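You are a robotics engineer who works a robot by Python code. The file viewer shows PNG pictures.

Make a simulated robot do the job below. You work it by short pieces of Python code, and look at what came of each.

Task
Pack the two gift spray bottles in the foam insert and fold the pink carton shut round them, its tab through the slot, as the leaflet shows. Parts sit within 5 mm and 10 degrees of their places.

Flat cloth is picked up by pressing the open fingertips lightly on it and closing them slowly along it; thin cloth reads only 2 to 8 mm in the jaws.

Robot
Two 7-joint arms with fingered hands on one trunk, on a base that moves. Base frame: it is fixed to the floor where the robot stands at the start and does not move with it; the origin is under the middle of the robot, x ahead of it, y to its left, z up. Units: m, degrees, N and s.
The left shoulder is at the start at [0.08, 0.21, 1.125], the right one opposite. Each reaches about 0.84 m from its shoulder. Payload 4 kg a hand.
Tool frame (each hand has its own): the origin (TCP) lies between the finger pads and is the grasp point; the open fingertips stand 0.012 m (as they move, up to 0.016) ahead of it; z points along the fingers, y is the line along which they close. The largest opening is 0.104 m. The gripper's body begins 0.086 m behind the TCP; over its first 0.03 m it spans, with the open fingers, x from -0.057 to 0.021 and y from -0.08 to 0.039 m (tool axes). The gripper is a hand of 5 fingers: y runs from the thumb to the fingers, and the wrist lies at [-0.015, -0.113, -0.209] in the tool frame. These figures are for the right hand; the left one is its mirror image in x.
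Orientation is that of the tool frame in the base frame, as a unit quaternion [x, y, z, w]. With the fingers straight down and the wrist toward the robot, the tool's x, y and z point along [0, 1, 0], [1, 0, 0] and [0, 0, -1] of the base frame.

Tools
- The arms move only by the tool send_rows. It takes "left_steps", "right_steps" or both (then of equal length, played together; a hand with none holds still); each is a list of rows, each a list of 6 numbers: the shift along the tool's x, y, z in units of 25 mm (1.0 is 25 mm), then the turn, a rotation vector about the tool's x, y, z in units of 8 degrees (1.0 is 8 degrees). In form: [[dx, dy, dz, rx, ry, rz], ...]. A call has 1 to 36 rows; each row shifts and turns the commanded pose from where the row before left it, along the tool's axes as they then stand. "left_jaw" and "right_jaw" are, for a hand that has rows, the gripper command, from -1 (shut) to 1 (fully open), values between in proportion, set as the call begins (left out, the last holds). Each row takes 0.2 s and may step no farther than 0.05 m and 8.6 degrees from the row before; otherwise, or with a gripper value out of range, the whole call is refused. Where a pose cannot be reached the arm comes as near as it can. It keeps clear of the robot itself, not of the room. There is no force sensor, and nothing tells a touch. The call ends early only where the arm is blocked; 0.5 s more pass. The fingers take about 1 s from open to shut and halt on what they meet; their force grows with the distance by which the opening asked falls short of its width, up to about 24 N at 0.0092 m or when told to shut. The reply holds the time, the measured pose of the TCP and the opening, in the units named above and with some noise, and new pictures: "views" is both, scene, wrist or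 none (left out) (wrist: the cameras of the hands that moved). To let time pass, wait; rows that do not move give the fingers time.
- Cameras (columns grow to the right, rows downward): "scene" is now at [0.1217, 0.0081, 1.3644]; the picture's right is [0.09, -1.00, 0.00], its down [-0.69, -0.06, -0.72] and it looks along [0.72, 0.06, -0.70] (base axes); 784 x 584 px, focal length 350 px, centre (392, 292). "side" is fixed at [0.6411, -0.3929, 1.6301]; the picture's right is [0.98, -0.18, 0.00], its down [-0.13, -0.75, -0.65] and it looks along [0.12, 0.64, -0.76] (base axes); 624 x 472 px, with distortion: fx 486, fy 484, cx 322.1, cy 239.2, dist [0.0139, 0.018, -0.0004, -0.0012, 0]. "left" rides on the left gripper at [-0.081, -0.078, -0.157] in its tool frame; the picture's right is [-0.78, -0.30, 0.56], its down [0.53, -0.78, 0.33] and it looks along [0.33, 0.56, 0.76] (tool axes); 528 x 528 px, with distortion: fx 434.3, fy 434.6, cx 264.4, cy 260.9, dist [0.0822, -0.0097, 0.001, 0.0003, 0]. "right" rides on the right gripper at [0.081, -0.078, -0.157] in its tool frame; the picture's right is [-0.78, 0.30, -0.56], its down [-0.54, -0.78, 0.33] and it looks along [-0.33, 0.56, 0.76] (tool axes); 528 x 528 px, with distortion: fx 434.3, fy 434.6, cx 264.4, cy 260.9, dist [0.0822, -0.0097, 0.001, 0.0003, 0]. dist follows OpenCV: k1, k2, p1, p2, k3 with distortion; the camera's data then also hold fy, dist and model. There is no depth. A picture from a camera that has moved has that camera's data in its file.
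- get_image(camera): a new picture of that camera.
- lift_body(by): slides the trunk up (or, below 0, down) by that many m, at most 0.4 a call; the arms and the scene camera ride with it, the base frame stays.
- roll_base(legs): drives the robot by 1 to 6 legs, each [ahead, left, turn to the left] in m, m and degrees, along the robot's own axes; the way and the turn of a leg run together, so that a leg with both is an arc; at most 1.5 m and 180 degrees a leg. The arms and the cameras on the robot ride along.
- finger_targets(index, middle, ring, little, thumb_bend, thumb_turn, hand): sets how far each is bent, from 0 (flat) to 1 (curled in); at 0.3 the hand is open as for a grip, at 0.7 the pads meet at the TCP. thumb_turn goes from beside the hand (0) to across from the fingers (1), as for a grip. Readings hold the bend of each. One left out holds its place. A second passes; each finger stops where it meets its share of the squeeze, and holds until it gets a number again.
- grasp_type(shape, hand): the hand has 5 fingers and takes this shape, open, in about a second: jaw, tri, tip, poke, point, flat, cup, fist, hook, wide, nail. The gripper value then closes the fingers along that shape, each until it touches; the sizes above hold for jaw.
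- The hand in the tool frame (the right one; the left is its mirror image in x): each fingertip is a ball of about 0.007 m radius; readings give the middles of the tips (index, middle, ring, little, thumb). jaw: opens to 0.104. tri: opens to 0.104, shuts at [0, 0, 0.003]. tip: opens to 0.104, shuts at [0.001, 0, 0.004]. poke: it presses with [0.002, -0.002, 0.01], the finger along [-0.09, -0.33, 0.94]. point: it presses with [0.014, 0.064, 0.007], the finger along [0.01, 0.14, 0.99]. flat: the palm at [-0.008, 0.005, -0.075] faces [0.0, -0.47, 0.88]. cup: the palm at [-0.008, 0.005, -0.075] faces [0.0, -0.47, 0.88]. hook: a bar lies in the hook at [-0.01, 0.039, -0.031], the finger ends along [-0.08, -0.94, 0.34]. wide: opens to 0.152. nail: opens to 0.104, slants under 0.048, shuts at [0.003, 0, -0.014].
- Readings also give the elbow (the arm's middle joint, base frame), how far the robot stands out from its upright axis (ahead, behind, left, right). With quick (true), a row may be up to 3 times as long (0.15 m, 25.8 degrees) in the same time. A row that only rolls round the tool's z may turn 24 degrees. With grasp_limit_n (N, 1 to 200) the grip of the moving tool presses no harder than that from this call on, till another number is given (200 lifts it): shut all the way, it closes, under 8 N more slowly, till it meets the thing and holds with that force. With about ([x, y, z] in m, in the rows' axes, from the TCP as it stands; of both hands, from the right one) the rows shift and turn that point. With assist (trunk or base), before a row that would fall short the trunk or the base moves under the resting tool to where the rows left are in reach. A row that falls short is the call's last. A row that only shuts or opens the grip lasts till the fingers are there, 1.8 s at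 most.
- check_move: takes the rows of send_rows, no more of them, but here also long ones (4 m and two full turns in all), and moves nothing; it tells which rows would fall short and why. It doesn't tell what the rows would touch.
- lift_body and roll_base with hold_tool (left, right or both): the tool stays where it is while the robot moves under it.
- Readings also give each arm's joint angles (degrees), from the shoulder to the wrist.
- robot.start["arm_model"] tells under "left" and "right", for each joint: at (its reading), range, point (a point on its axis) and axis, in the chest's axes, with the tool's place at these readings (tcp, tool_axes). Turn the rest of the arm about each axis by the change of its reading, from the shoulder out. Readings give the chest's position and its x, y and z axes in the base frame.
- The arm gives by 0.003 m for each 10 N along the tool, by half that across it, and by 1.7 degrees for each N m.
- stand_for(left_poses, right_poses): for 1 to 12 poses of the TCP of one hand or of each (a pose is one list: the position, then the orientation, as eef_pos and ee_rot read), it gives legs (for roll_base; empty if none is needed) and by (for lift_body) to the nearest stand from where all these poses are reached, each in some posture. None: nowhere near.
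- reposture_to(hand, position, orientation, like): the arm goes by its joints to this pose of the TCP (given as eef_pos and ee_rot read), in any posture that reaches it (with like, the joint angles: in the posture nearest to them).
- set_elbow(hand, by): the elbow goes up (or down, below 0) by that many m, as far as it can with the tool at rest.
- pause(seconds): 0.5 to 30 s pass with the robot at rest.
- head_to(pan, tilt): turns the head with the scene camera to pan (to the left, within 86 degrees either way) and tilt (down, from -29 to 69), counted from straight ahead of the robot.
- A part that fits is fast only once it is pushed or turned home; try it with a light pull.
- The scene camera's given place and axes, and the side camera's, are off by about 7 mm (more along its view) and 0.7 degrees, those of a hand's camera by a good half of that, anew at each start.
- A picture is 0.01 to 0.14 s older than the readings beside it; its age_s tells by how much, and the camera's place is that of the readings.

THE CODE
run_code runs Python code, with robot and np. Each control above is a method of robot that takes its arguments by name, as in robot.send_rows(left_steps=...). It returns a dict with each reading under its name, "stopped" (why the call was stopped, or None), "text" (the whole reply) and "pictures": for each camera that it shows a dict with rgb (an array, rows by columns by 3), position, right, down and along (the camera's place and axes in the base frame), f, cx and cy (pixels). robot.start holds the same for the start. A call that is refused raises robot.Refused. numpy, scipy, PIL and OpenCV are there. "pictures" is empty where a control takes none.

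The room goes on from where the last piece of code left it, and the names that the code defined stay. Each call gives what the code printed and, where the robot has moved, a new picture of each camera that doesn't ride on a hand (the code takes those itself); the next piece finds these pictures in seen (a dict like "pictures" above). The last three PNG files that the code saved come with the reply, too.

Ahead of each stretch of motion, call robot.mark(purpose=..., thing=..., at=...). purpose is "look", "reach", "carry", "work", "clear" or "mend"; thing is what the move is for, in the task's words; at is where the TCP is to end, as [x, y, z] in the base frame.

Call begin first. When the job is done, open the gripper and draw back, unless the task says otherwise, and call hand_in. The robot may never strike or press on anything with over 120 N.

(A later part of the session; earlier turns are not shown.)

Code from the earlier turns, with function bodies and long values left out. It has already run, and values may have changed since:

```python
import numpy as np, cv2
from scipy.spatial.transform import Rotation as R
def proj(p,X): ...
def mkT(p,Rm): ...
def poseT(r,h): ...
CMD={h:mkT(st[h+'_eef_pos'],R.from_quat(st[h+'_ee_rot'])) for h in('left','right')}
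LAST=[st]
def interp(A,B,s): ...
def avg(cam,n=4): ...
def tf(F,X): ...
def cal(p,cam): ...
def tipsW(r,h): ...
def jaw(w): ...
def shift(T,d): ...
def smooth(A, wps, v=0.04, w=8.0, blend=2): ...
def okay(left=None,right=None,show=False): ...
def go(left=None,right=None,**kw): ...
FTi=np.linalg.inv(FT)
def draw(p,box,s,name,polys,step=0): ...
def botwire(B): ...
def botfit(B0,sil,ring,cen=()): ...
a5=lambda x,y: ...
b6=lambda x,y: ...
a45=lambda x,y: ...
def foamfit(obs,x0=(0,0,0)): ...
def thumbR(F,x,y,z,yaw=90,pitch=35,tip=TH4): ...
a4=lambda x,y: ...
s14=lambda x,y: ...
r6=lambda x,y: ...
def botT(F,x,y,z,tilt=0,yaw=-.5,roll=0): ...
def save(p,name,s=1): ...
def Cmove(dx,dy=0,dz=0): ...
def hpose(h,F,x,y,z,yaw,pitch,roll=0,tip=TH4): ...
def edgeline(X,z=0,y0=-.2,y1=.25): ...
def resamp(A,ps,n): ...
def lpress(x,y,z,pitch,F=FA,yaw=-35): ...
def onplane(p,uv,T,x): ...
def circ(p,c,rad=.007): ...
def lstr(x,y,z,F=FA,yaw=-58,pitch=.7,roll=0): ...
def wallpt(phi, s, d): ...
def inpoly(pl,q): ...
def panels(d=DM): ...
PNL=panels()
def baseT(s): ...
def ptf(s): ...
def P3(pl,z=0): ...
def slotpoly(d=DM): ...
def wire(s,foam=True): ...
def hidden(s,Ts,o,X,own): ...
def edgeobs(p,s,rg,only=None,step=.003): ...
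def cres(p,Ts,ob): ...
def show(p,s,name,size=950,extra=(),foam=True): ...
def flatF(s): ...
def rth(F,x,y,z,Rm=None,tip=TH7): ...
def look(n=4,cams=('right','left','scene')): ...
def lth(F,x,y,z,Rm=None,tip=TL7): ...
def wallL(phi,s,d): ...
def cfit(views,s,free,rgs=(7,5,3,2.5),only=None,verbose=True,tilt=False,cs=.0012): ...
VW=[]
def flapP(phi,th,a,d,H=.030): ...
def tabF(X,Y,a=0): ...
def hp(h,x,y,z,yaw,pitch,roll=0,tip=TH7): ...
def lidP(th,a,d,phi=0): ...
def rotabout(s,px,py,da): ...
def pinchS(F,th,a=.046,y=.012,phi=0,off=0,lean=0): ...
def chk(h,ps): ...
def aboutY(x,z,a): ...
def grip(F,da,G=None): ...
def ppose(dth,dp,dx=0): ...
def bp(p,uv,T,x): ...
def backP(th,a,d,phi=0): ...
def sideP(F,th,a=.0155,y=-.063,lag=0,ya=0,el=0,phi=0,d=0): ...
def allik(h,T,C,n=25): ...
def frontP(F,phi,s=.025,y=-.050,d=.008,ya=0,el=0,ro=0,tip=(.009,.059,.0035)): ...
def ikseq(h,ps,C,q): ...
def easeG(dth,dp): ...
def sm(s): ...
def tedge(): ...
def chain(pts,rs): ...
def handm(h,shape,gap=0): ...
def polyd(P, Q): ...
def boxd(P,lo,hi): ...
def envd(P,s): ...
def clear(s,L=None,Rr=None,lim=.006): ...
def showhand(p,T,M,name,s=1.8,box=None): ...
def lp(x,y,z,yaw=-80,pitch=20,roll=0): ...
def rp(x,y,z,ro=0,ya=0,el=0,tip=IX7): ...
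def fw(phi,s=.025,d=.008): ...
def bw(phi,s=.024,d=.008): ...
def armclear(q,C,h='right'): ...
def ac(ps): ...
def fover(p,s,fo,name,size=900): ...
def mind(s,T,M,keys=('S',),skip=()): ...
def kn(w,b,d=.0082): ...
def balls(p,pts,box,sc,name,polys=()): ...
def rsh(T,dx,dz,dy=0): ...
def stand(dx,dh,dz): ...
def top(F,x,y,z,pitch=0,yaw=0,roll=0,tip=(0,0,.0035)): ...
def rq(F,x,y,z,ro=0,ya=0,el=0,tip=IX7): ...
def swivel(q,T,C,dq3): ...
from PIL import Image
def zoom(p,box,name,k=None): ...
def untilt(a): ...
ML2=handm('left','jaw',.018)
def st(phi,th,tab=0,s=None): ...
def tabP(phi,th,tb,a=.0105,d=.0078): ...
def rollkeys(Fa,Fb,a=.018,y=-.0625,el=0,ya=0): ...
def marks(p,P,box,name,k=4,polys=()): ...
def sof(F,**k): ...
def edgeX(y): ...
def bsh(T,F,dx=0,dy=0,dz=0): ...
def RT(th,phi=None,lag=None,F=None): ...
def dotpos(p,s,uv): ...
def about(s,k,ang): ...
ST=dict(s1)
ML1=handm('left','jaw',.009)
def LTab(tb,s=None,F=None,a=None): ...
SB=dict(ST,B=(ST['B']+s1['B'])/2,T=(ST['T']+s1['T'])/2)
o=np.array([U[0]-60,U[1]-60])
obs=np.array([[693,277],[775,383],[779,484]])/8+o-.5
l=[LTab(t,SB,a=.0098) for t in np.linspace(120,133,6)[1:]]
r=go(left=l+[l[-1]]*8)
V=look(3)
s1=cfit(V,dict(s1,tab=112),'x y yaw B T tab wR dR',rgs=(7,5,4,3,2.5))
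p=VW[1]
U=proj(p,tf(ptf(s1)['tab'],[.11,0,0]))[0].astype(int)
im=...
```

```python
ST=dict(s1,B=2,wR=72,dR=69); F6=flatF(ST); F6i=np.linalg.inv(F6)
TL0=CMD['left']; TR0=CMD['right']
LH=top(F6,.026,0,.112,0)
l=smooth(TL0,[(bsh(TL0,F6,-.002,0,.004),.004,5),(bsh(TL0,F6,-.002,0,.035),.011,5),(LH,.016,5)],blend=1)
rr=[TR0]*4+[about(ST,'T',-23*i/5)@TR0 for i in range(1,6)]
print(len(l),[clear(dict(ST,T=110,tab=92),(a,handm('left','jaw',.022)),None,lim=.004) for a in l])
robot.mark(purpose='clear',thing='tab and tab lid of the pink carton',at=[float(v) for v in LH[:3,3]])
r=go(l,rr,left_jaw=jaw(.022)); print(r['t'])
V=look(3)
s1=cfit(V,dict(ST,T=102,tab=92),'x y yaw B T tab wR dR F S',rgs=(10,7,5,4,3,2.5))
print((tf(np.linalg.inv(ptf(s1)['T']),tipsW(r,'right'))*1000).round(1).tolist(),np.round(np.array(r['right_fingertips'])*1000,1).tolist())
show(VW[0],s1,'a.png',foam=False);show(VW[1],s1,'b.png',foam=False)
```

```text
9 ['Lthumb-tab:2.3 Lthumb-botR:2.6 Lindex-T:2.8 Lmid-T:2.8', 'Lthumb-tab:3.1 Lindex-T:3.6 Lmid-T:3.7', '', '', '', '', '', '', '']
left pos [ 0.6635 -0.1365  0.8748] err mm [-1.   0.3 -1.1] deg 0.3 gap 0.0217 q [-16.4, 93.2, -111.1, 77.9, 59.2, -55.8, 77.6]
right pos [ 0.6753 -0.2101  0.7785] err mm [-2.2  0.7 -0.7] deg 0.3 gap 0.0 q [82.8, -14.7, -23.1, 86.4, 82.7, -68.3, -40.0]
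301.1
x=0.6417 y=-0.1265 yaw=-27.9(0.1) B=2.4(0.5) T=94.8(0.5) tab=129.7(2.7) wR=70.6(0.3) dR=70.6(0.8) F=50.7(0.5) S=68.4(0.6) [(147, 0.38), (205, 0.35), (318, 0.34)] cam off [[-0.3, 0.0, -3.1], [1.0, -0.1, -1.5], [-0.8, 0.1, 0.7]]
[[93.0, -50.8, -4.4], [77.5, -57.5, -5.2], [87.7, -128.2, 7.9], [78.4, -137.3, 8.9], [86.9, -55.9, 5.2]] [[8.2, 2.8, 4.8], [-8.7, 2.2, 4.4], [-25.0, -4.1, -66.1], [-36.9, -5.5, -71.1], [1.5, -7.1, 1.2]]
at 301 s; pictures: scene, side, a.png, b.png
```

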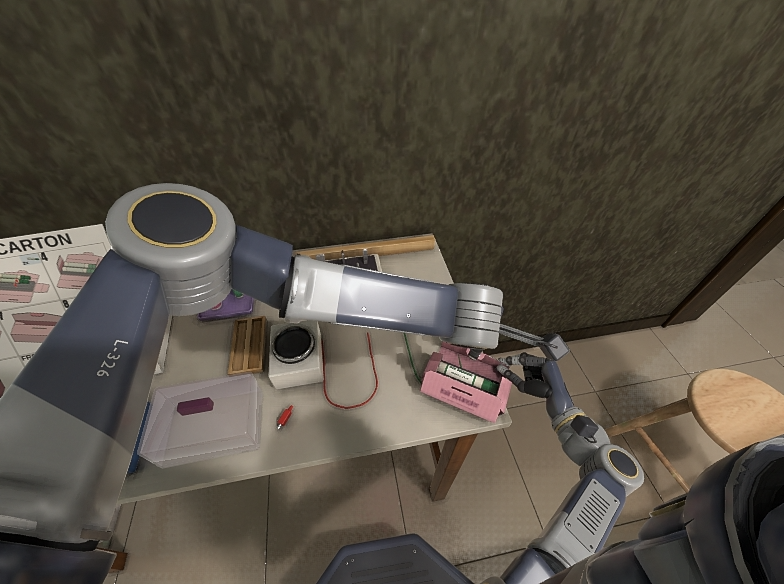

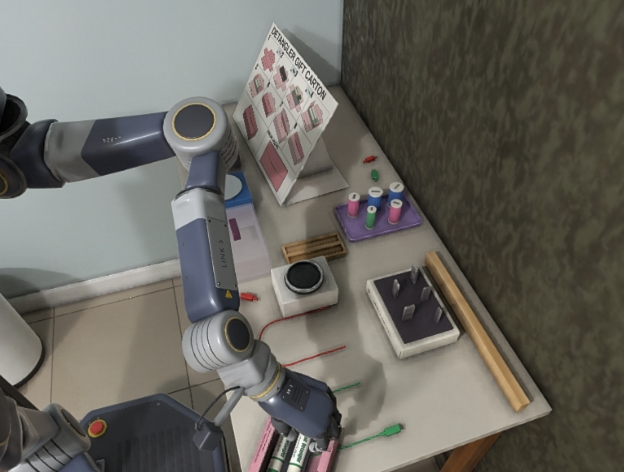

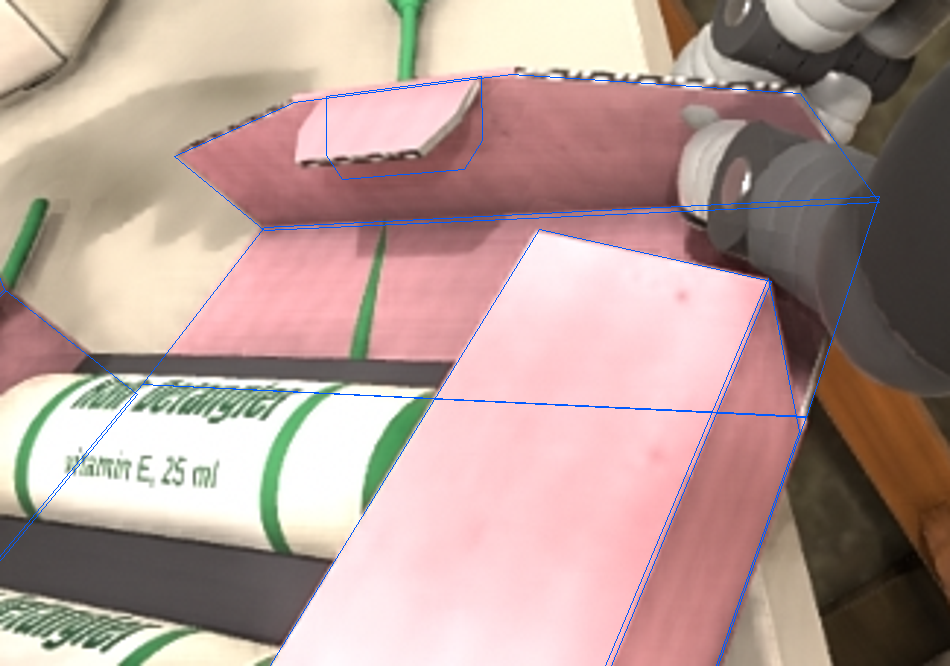

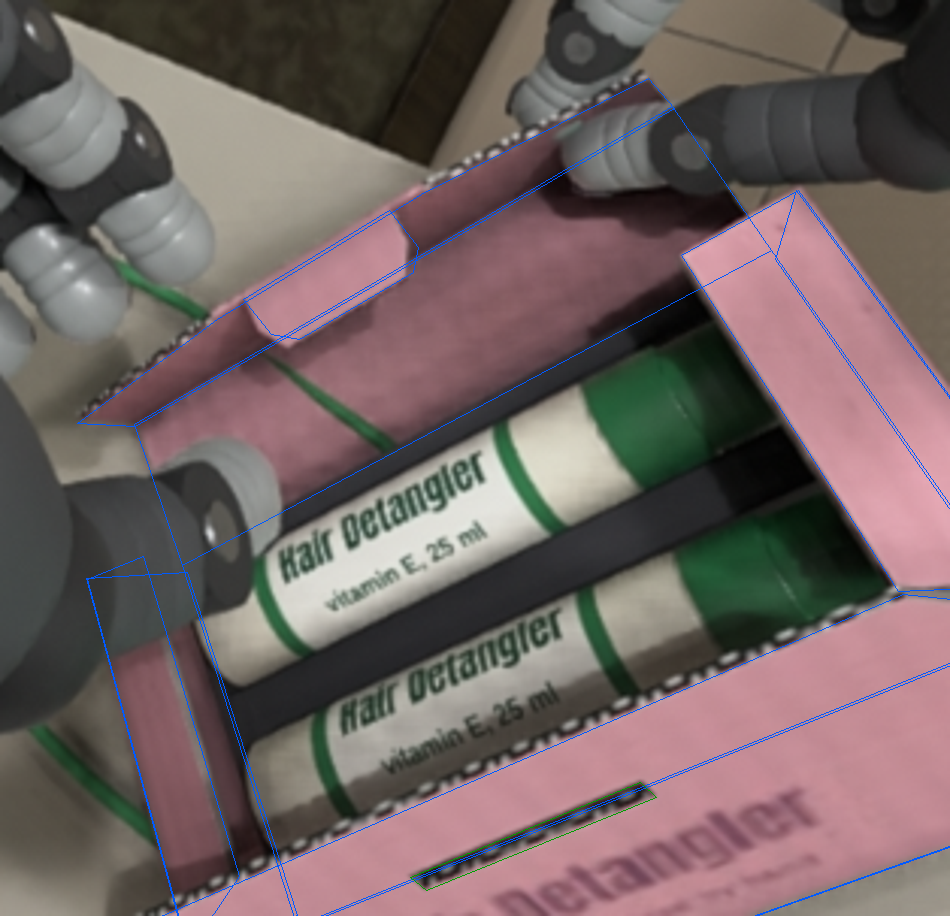

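```python
cols=((80,(255,255,0)),(90,(0,90,255)),(100,(0,200,0)),(110,(255,0,0)))
for i,nm in((0,'a.png'),(1,'b.png')):
    p=VW[i];U=proj(p,tf(ptf(dict(s1,tab=95))['tab'],[.11,0,0]))[0].astype(int)
    draw(p,(U[0]-50,U[1]-40,U[0]+50,U[1]+40),10,nm,[(tf(ptf(dict(s1,tab=tb))['tab'],P3(PNL['tab'][3],-.0005)),c) for tb,c in cols])
for t0 in(85,95,105): s=cfit(V,dict(s1,tab=t0),'x y yaw B T tab',rgs=(2.5,2,2))
```

```text
x=0.6419 y=-0.1264 yaw=-27.8(0.1) B=-0.4(0.5) T=95.7(0.4) tab=93.3(1.9) [(93, 0.48), (201, 0.37), (316, 0.28)] cam off [[-0.7, -0.3, -2.2], [1.3, 0.1, -1.9], [-0.6, 0.2, 0.6]]
x=0.6419 y=-0.1264 yaw=-27.8(0.1) B=-0.5(0.5) T=95.8(0.4) tab=94.6(1.7) [(95, 0.48), (202, 0.39), (316, 0.28)] cam off [[-0.7, -0.3, -2.2], [1.3, 0.0, -2.0], [-0.6, 0.2, 0.6]]
x=0.6418 y=-0.1264 yaw=-27.9(0.1) B=-0.2(0.5) T=95.6(0.4) tab=94.8(1.7) [(95, 0.47), (202, 0.38), (316, 0.29)] cam off [[-0.6, -0.3, -2.2], [1.2, 0.1, -1.9], [-0.6, 0.2, 0.6]]
at 301 s; pictures: a.png, b.png
```

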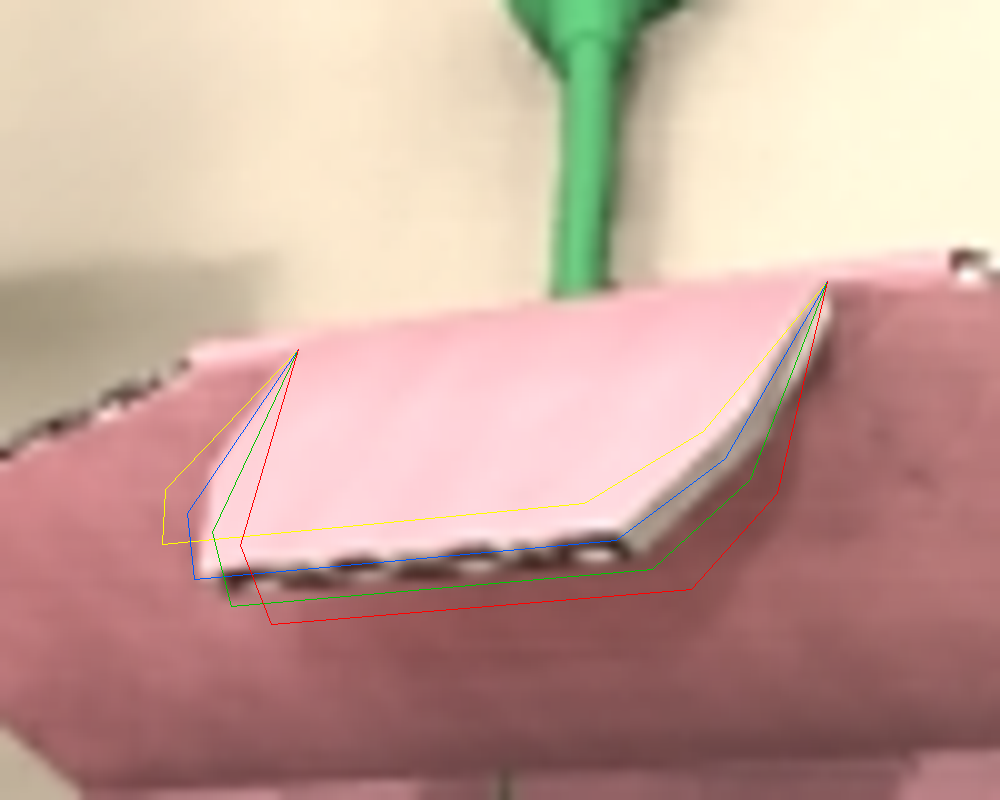

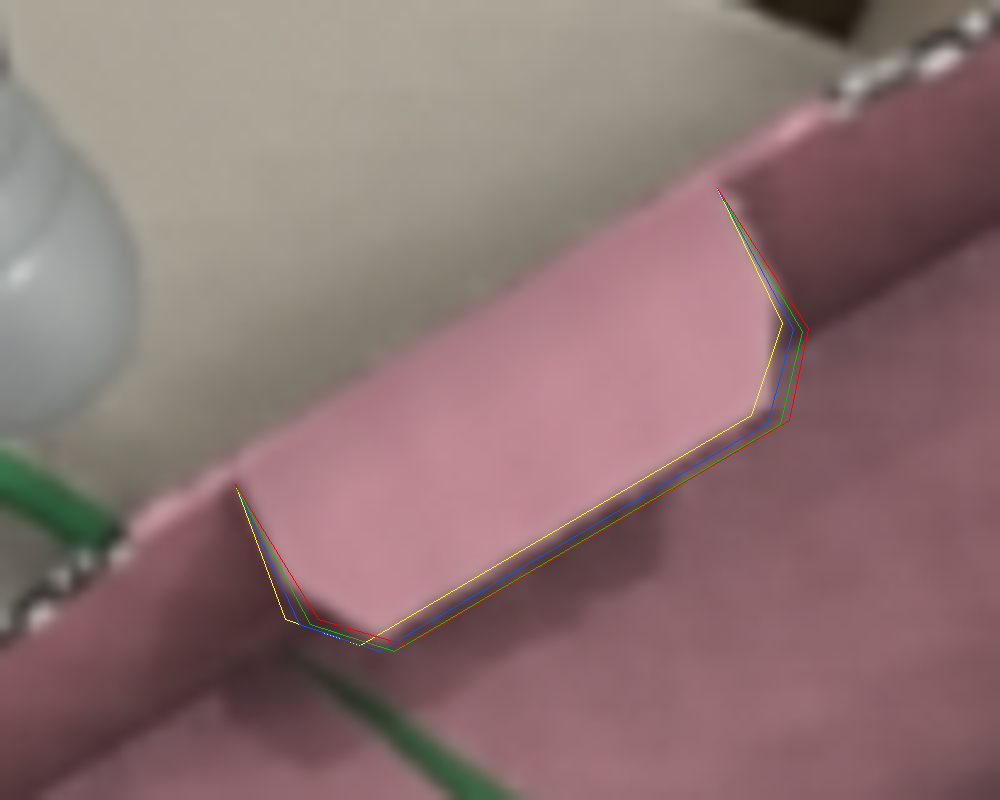

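```python
ST=dict(s,B=1,T=95,tab=93); F6=flatF(ST); F6i=np.linalg.inv(F6)
TR0=CMD['right']; MR1=handm('right','tri',.016); THR=(0,-.058,.003)
def tsh(T,x=0,y=0,z=0): return T@mkT([x,y,z],R.identity())
A1=tsh(TR0,0,.003,0); A2=tsh(TR0,0,.004,-.034)
RH=rq(F6,.022,-.115,.062,90,0,18,tip=(0,0,.003))
rr=[tsh(TR0,0,.002,0),A1]+smooth(A1,[(A2,.009,6),(RH,.015,6)],blend=1)
for T in rr: print(clear(dict(ST,T=94),(CMD['left'],ML2),(T,MR1),lim=.006))
print(ac(rr),okay(None,rr))
```

```text
Rthumb-wR:-4.0 Rthumb-dR:-3.9 Rthumb-T:2.2 Rthumb-foam:5.8
Rthumb-wR:-3.4 Rthumb-dR:-3.3 Rthumb-T:1.3
Rthumb-wR:-0.3 Rthumb-dR:-0.3 Rthumb-T:2.2
Rthumb-wR:2.9 Rthumb-dR:2.9 Rthumb-T:3.1
Rthumb-T:5.6






(np.float64(0.165), array([ 85., -12., -13.,  97.,  73., -90., -16.]), array([ 0.296, -0.09 ,  0.878])) True
at 301 s; pictures: scene, side
```

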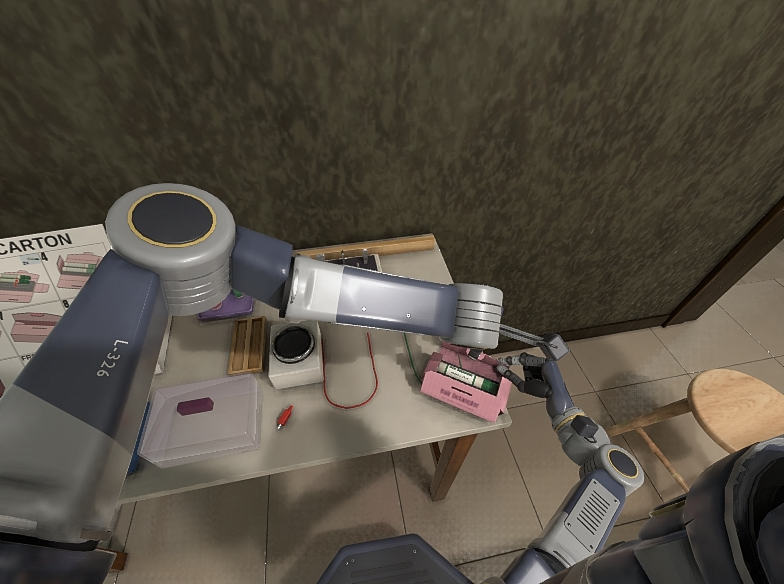

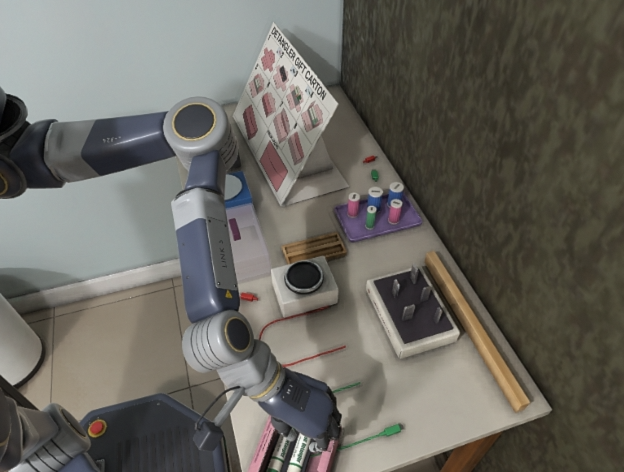

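```python
Rx=lambda a:mkT([0,0,0],R.from_euler('x',a,degrees=True))
A1=tsh(TR0,0,.002,0)@Rx(8); A2=tsh(A1,0,0,-.034)
rr=[tsh(TR0,0,.001,0)@Rx(5),A1]+smooth(A1,[(A2,.009,6),(RH,.015,6)],blend=1)
MR1=handm('right','tri',.014)
for T in rr[:6]: print(clear(dict(ST,T=94),(CMD['left'],ML2),(T,MR1),lim=.006))
robot.mark(purpose='clear',thing='tab lid of the pink carton',at=[float(v) for v in RH[:3,3]])
r=go(right=rr,right_jaw=jaw(.014)); print(r['t'])
robot.mark(purpose='reach',thing='front and back walls of the pink carton (grip across)',at=[float(v) for v in top(F6,.008,.005,.02)[:3,3]])
r=robot.grasp_type(shape='wide',hand='left'); LAST[0]=r; print(np.round(np.array(r['left_fingertips'])*1000,1).tolist(),r['left_bend'],[ (k,r[k]) for k in r if 'left' in k and 'open' in k or 'grip' in k])
V=look(4)
s1=cfit(V,dict(ST,T=92),'x y yaw B T F S wR dR',rgs=(10,7,5,4,3,2.5)); s1=cfit(V,s1,'x y yaw B T tab F S wR dR wL dL',rgs=(2.5,2,2))
show(VW[0],s1,'a.png',foam=False);Image.fromarray(V[1]['rgb']).resize((900,900),Image.BICUBIC).save('b.png');zoom(V[2],(380,230,600,430),'c.png',4.5)
```

```text
Rthumb-wR:-1.3 Rthumb-dR:-1.2 Rthumb-T:2.6
Rthumb-wR:1.2 Rthumb-dR:1.2 Rthumb-T:1.8
Rthumb-T:1.8 Rthumb-dR:4.4 Rthumb-wR:4.4
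Rthumb-T:1.8
Rthumb-T:4.8

left pos [ 0.6634 -0.1365  0.8749] err mm [-1.1  0.3 -1. ] deg 0.3 gap 0.0217 q [-16.4, 93.2, -111.1, 77.9, 59.2, -55.7, 77.6]
right pos [ 0.6054 -0.2412  0.8236] err mm [-0.8 -0.3  0.3] deg 0.2 gap 0.0133 q [85.3, -11.8, -11.8, 97.1, 73.4, -91.1, -15.9]
303.8
[[-5.7, 81.7, -13.6], [11.0, 81.2, -11.9], [27.2, 79.3, -13.6], [47.0, 73.4, -32.4], [0.9, -81.7, -13.9]] [0.15, 0.17, 0.16, 0.07, 0.0, 1.0] []
x=0.6421 y=-0.1296 yaw=-28.5(0.0) B=-0.7(0.4) T=96.4(0.4) F=50.3(0.3) S=69.4(0.4) wR=70.9(0.3) dR=70.2(1.1) [(271, 0.36), (236, 0.32), (314, 0.35)] cam off [[-0.4, 0.7, -0.0], [0.9, -0.3, -0.9], [-0.5, -0.3, 1.2]]
x=0.6422 y=-0.1296 yaw=-28.5(0.0) B=-0.5(0.4) T=96.8(0.4) tab=85.3(2.0) F=50.2(0.3) S=69.4(0.4) wR=70.8(0.3) dR=70.2(1.0) wL=75.7(0.6) dL=72.0(1.0) [(268, 0.34), (236, 0.25), (316, 0.28)] cam off [[-0.4, 0.5, 0.1], [0.9, -0.3, -0.8], [-0.5, -0.1, 1.3]]
at 305 s; pictures: scene, side, a.png, b.png, c.png
```

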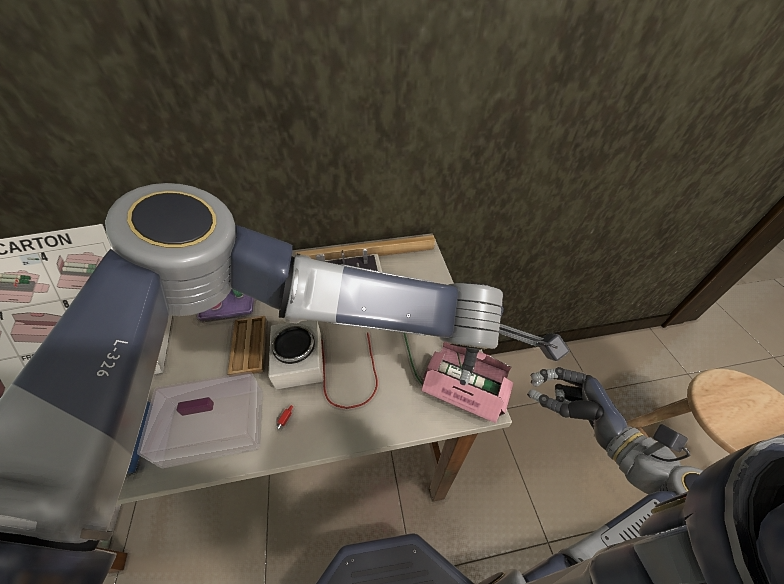

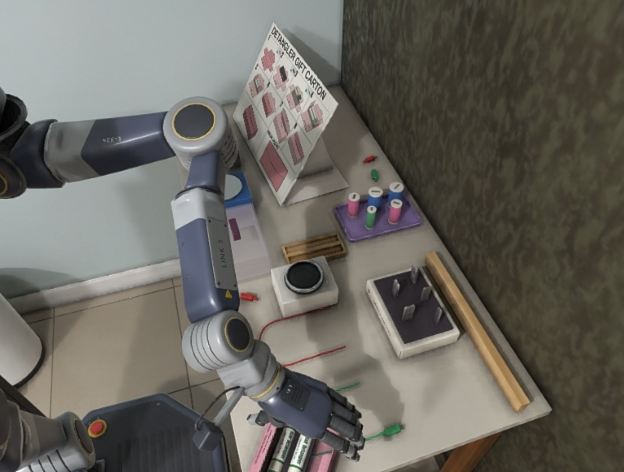

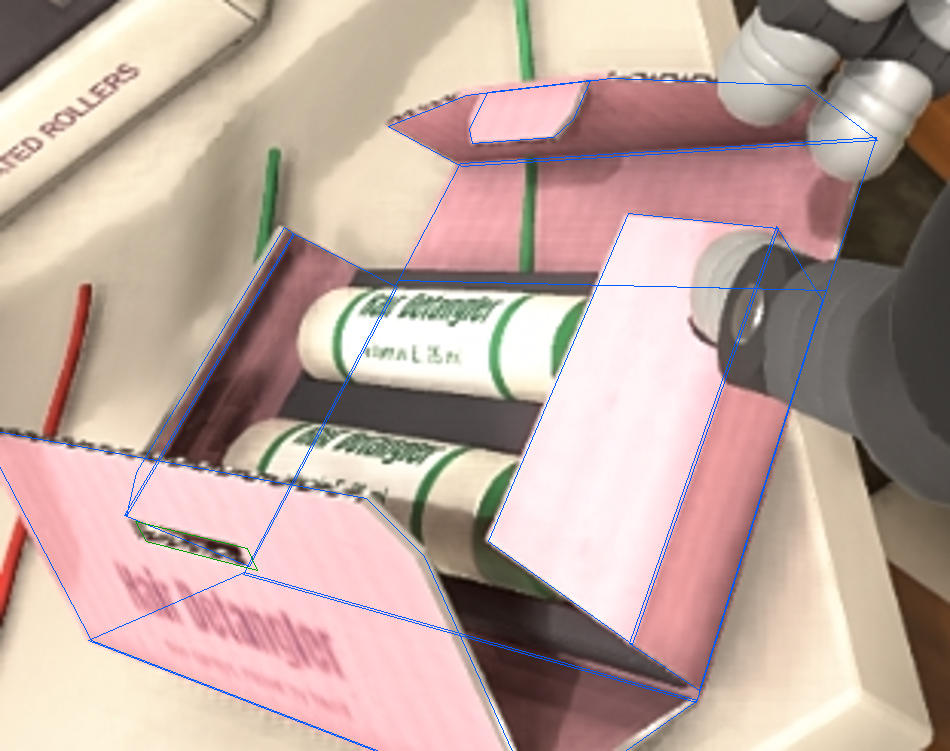

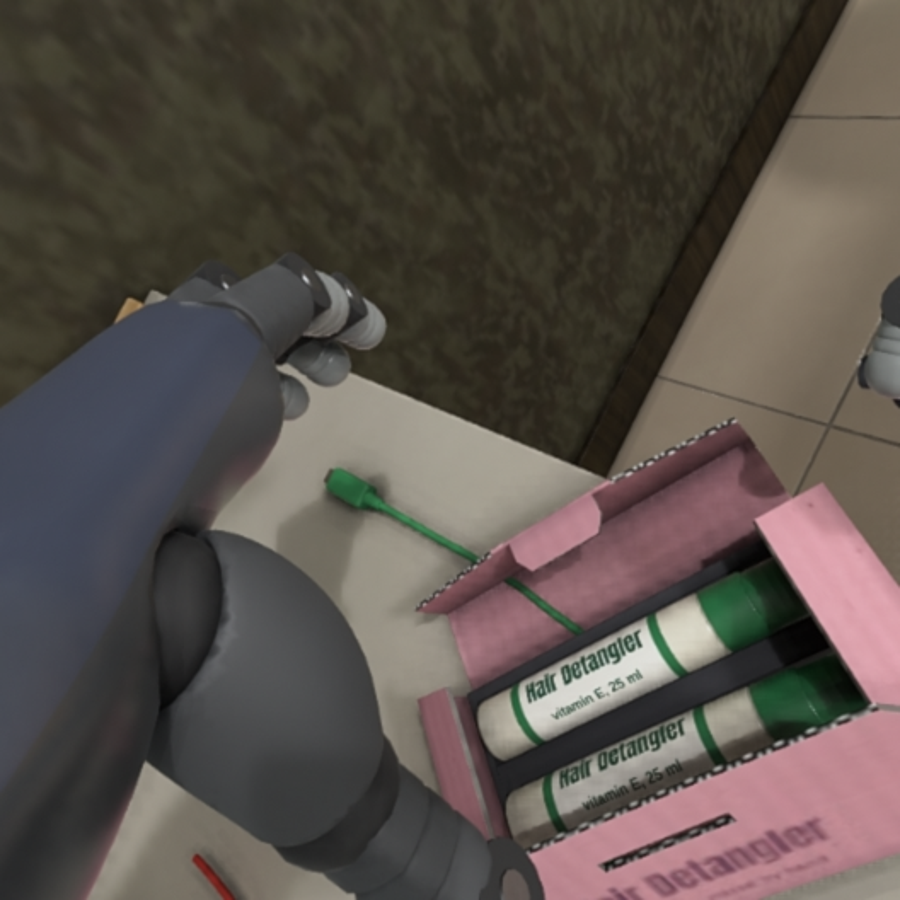

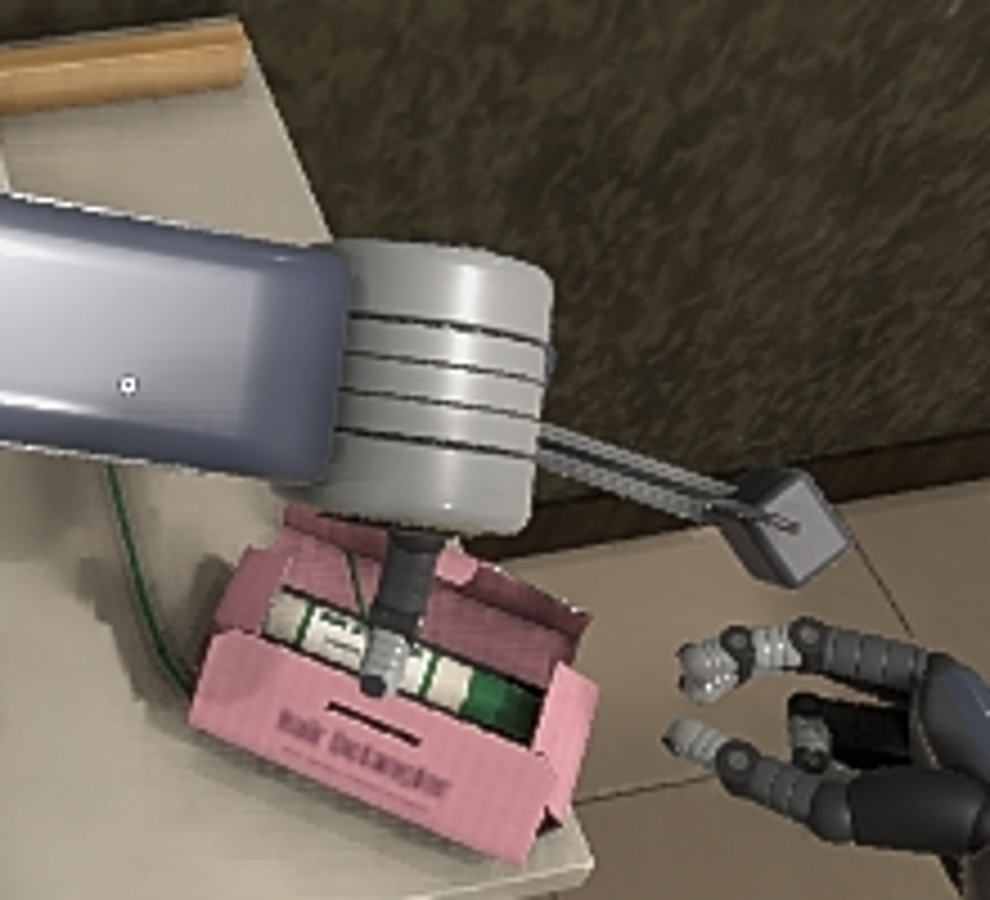

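```python
ST=dict(s1,B=0,T=96.5,tab=90); F7=flatF(ST); F7i=np.linalg.inv(F7); print((FTi@F7)[:3,3])
def jw(w): return float(np.clip(w/0.152*2-1,-1,1))
ZW=[[42.5,59.5,81.7],[3.8,3.3,-13.6]]
def handw(t):
    if t<=59.5: return handm('left','jaw',(t-7.5)/500)
    u=(t-59.5)/22.2; L=lambda a,b:a+(b-a)*u; zt=np.interp(t,*ZW); P={}
    fing=lambda x0,x1,dz=0:chain([(x0,29,-78+dz),((x0+x1)/2,L(54,66),L(-38,-49)+dz),(x1,L(59.5,78),L(-11,-27)+dz),(x1,t,zt+dz)],[10.5,9.3,8.3,7.2])
    P['index']=fing(10,6); P['mid']=fing(-10,-11); P['ring']=np.r_[fing(-28,-27,-2),fing(-46,-46,-19)]
    P['thumb']=chain([(6,-27,-90),(4,L(-39,-44),L(-68,-74)),(2,L(-55,-64),L(-53,-63)),(1,L(-60,-78),L(-16,-31)),(0,-t,zt)],[12,14.5,11.5,9.5,7.2])
    for v in P.values(): v[:,0]*=-1
    M=handm('left','jaw',.1)
    for k in('palm','wrist','cam'): P[k]=M[k]
    return P
showhand(V[1],poseT(r,'left'),handw(81.7),'b.png',1.7)
def strad(th,fi,F=None,y=.004,t=None):
    # th, fi: (X,z) of the thumb's and the fingers' tip centres
    F=F7 if F is None else F; th=np.array(th);fi=np.array(fi); d=fi-th; t=np.linalg.norm(d)/2 if t is None else t; m=(th+fi)/2
    return top(F,m[0],y,m[1],np.degrees(np.arctan2(d[1],d[0])),tip=(0,0,np.interp(t*1000,*ZW)/1000))
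TS=strad((-.0695,.0215),(.0815,.0135)); print(tf(F7i,TS[:3,3])*1000)
TM=shift(TS,[0,0,.016])
l=smooth(CMD['left'],[(shift(TS,[0,0,.07]),.02,6),(TM,.014,6)],blend=1)
for T in l+[TS]: print(clear(ST,(T,handw(75.5)),(CMD['right'],MR1),lim=.006))
print(okay(l))
```

```text
[0.0813 0.0622 0.001 ]
[[5.5259 4.     8.5518]]







Lthumb-S:-0.7 Lmid-T:1.0 Lindex-T:1.0 Lmid-tab:1.0 Lindex-tab:1.0 Lring-T:2.1 Lthumb-F:4.1
True
at 305 s; pictures: scene, side, b.png
```

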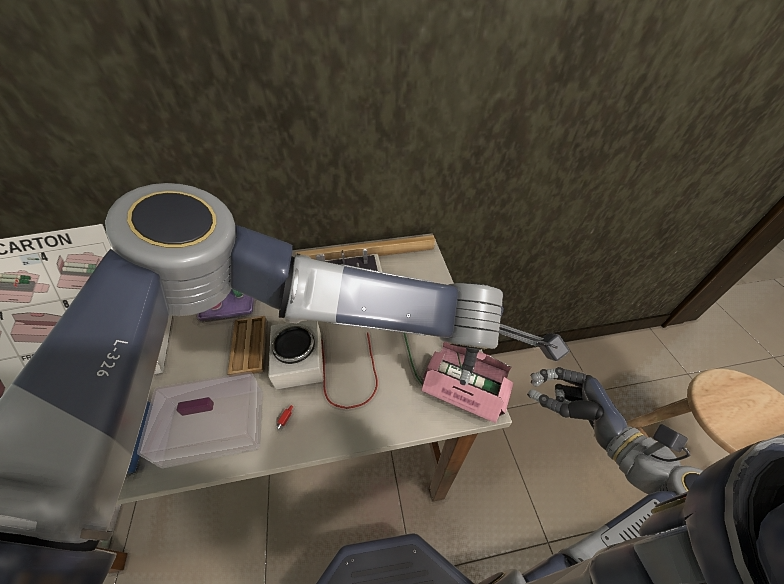

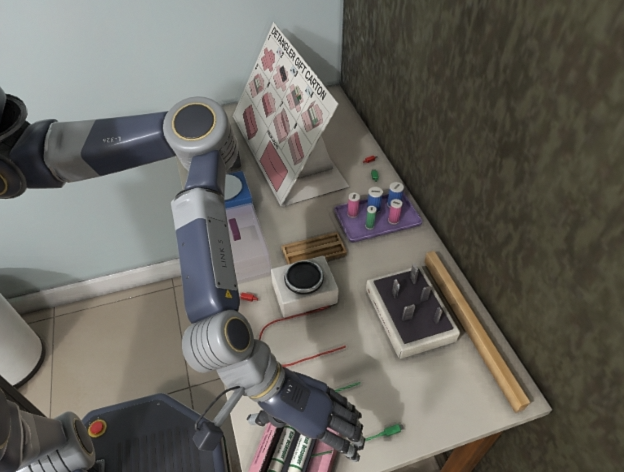

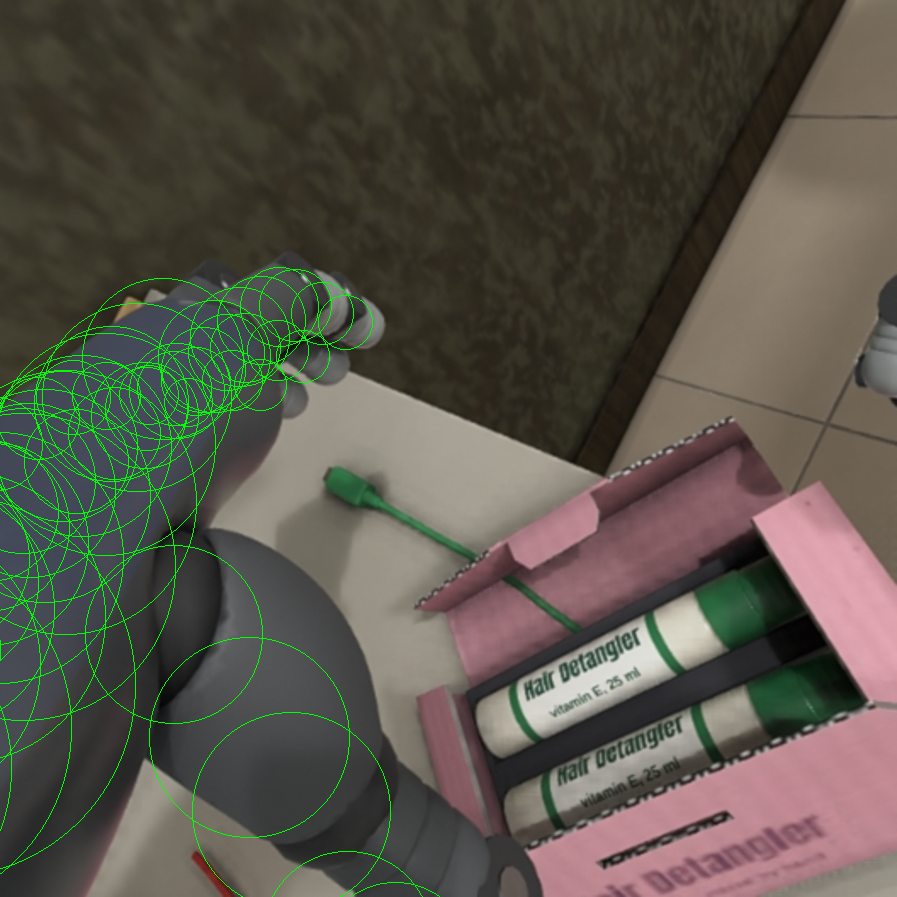

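```python
TS=strad((-.0680,.025),(.0815,.016)); TM=shift(TS,[0,0,.014])
l=smooth(CMD['left'],[(shift(TS,[0,0,.07]),.02,6),(TM,.014,6)],blend=1)
r=go(left=l,left_jaw=jw(.135),grasp_limit_n=200); print(r['t'],np.round(np.array(r['left_fingertips'])*1000,1).tolist(),r['left_bend'])
print((tf(F7i,tipsW(r,'left'))*1000).round(1).tolist())
V=look(3)
s1=cfit(V,ST,'x y yaw B T F S',rgs=(5,4,3,2.5))
showhand(VW[0],poseT(r,'left'),handw(75),'a.png',1.9); draw(VW[1],(0,0,528,528),1.8,'b.png',wire(s1,False))
```

```text
left pos [ 0.6487 -0.1286  0.7865] err mm [-0.9  0.5 -0. ] deg 0.2 gap 0.1342 q [-18.6, 83.4, -117.0, 72.5, 53.8, -49.9, 80.4]
right pos [ 0.6057 -0.2412  0.8235] err mm [-0.5 -0.3  0.2] deg 0.3 gap 0.0133 q [87.4, -11.8, -13.5, 96.8, 73.1, -91.4, -16.4]
306.5 [[-5.3, 73.5, -7.0], [11.1, 75.2, -5.7], [27.1, 75.8, -9.7], [44.1, 71.4, -30.9], [2.2, -73.6, -6.3]] [0.21, 0.21, 0.19, 0.1, 0.0, 1.0]
[[79.0, -1.1, 28.5], [80.6, 15.3, 27.1], [81.4, 31.3, 31.0], [78.3, 48.4, 52.4], [-67.8, 6.0, 37.0]]
x=0.6430 y=-0.1292 yaw=-28.5(0.0) B=0.5(0.4) T=95.6(0.4) F=49.1(0.3) S=71.1(0.4) [(257, 0.45), (259, 0.38), (186, 0.35)] cam off [[-0.6, 0.1, 1.1], [0.8, -0.3, 0.0], [-0.3, 0.2, 0.5]]
at 306 s; pictures: scene, side, a.png, b.png
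```

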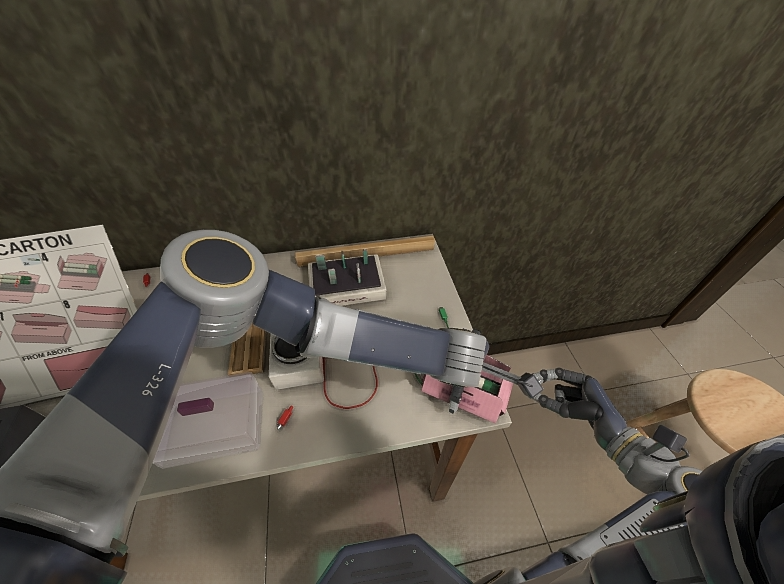

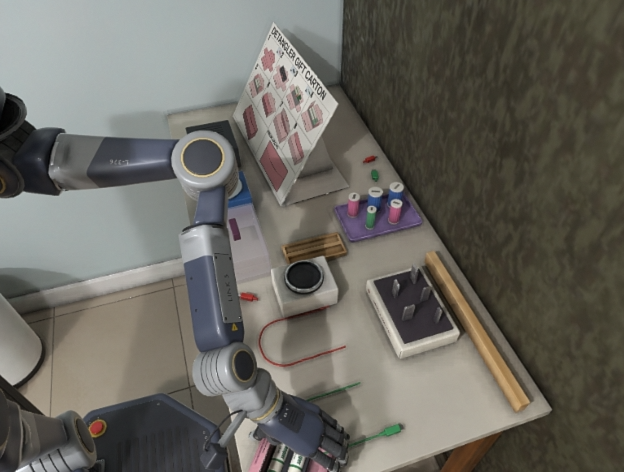

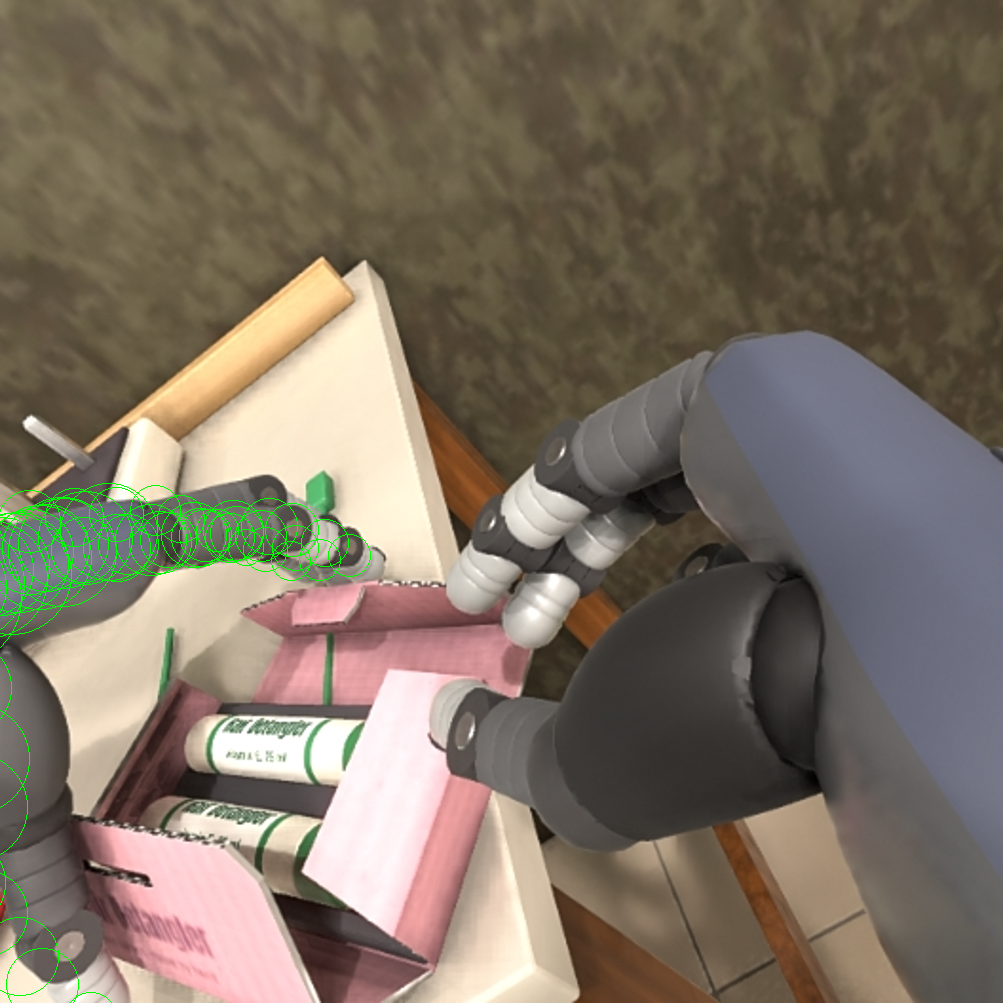

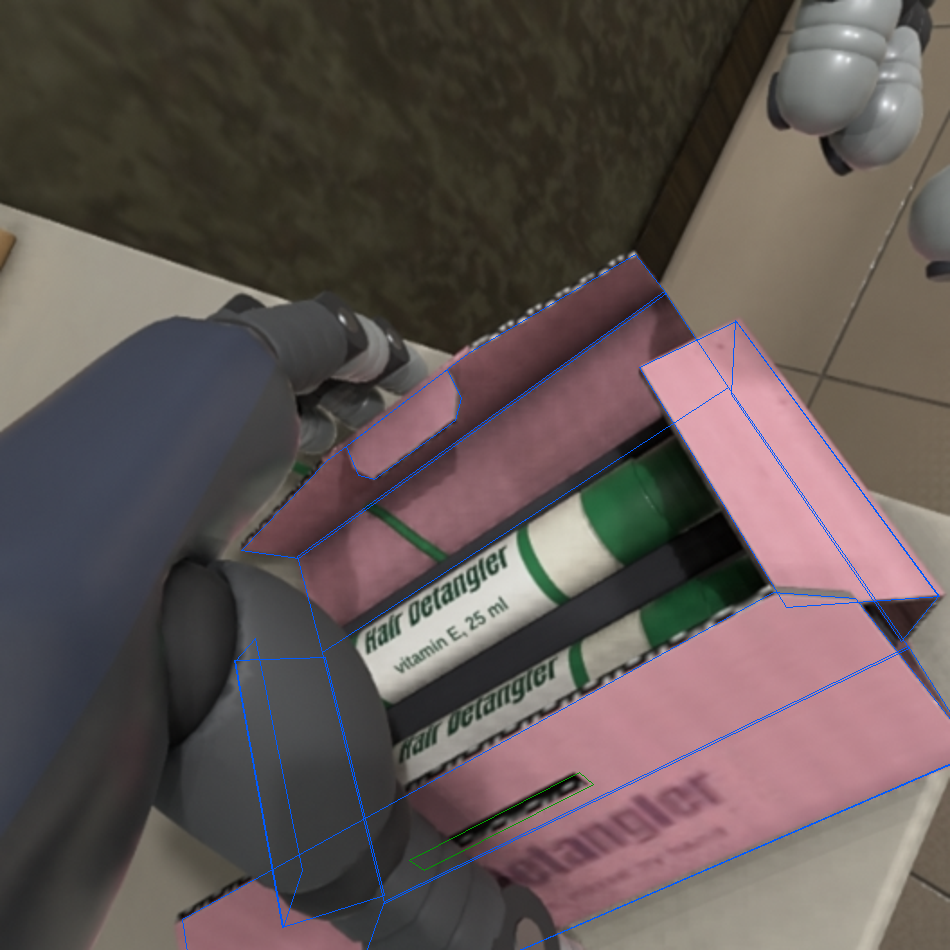

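```python
TLf=poseT(r,'left')
for nm,uv,x in (('IP cap',(70,945),-.011),('MCP inner',(74,815),-.003),('thenar inner',(70,750),-.005),('thenar inner2',(50,680),-.005),('prox inner',(85,890),-.002),('palm',(120,610),-.005),('PIP',(297,527),-.016),('DIP',(345,547),-.014),('tip',(368,565),-.005)):
    P,t=bp(VW[0],np.array(uv)/1.9-.5,TLf,x); print(nm,P.round(1))
print('lid tip in tool',(tf(np.linalg.inv(TLf)@ptf(s1)['S'],[-.1188,.004,0])*1000).round(1),'tab lid tip',(tf(np.linalg.inv(TLf)@ptf(s1)['T'],[.1053,.004,-.001])*1000).round(1))
zoom(V[0],(0,230,240,528),'a.png',3.4)
sd=cal(avg('side',4),'side'); zoom(sd,(230,370,380,472),'b.png',6)
```

```text
IP cap [-11.  -63.6 -31.1]
MCP inner [ -3.  -38.6 -46.3]
thenar inner [ -5.  -26.7 -58.6]
thenar inner2 [ -5.  -15.2 -74.3]
prox inner [ -2.  -51.8 -31.2]
palm [ -5.    9.6 -70.9]
PIP [-16.   61.7 -44.1]
DIP [-14.   70.2 -23.3]
tip [-5.  77.1 -5.6]
lid tip in tool [[  0.8 -37.5 -39.7]] tab lid tip [[  0.6  61.  -12.9]]
at 306 s; pictures: a.png, b.png
```

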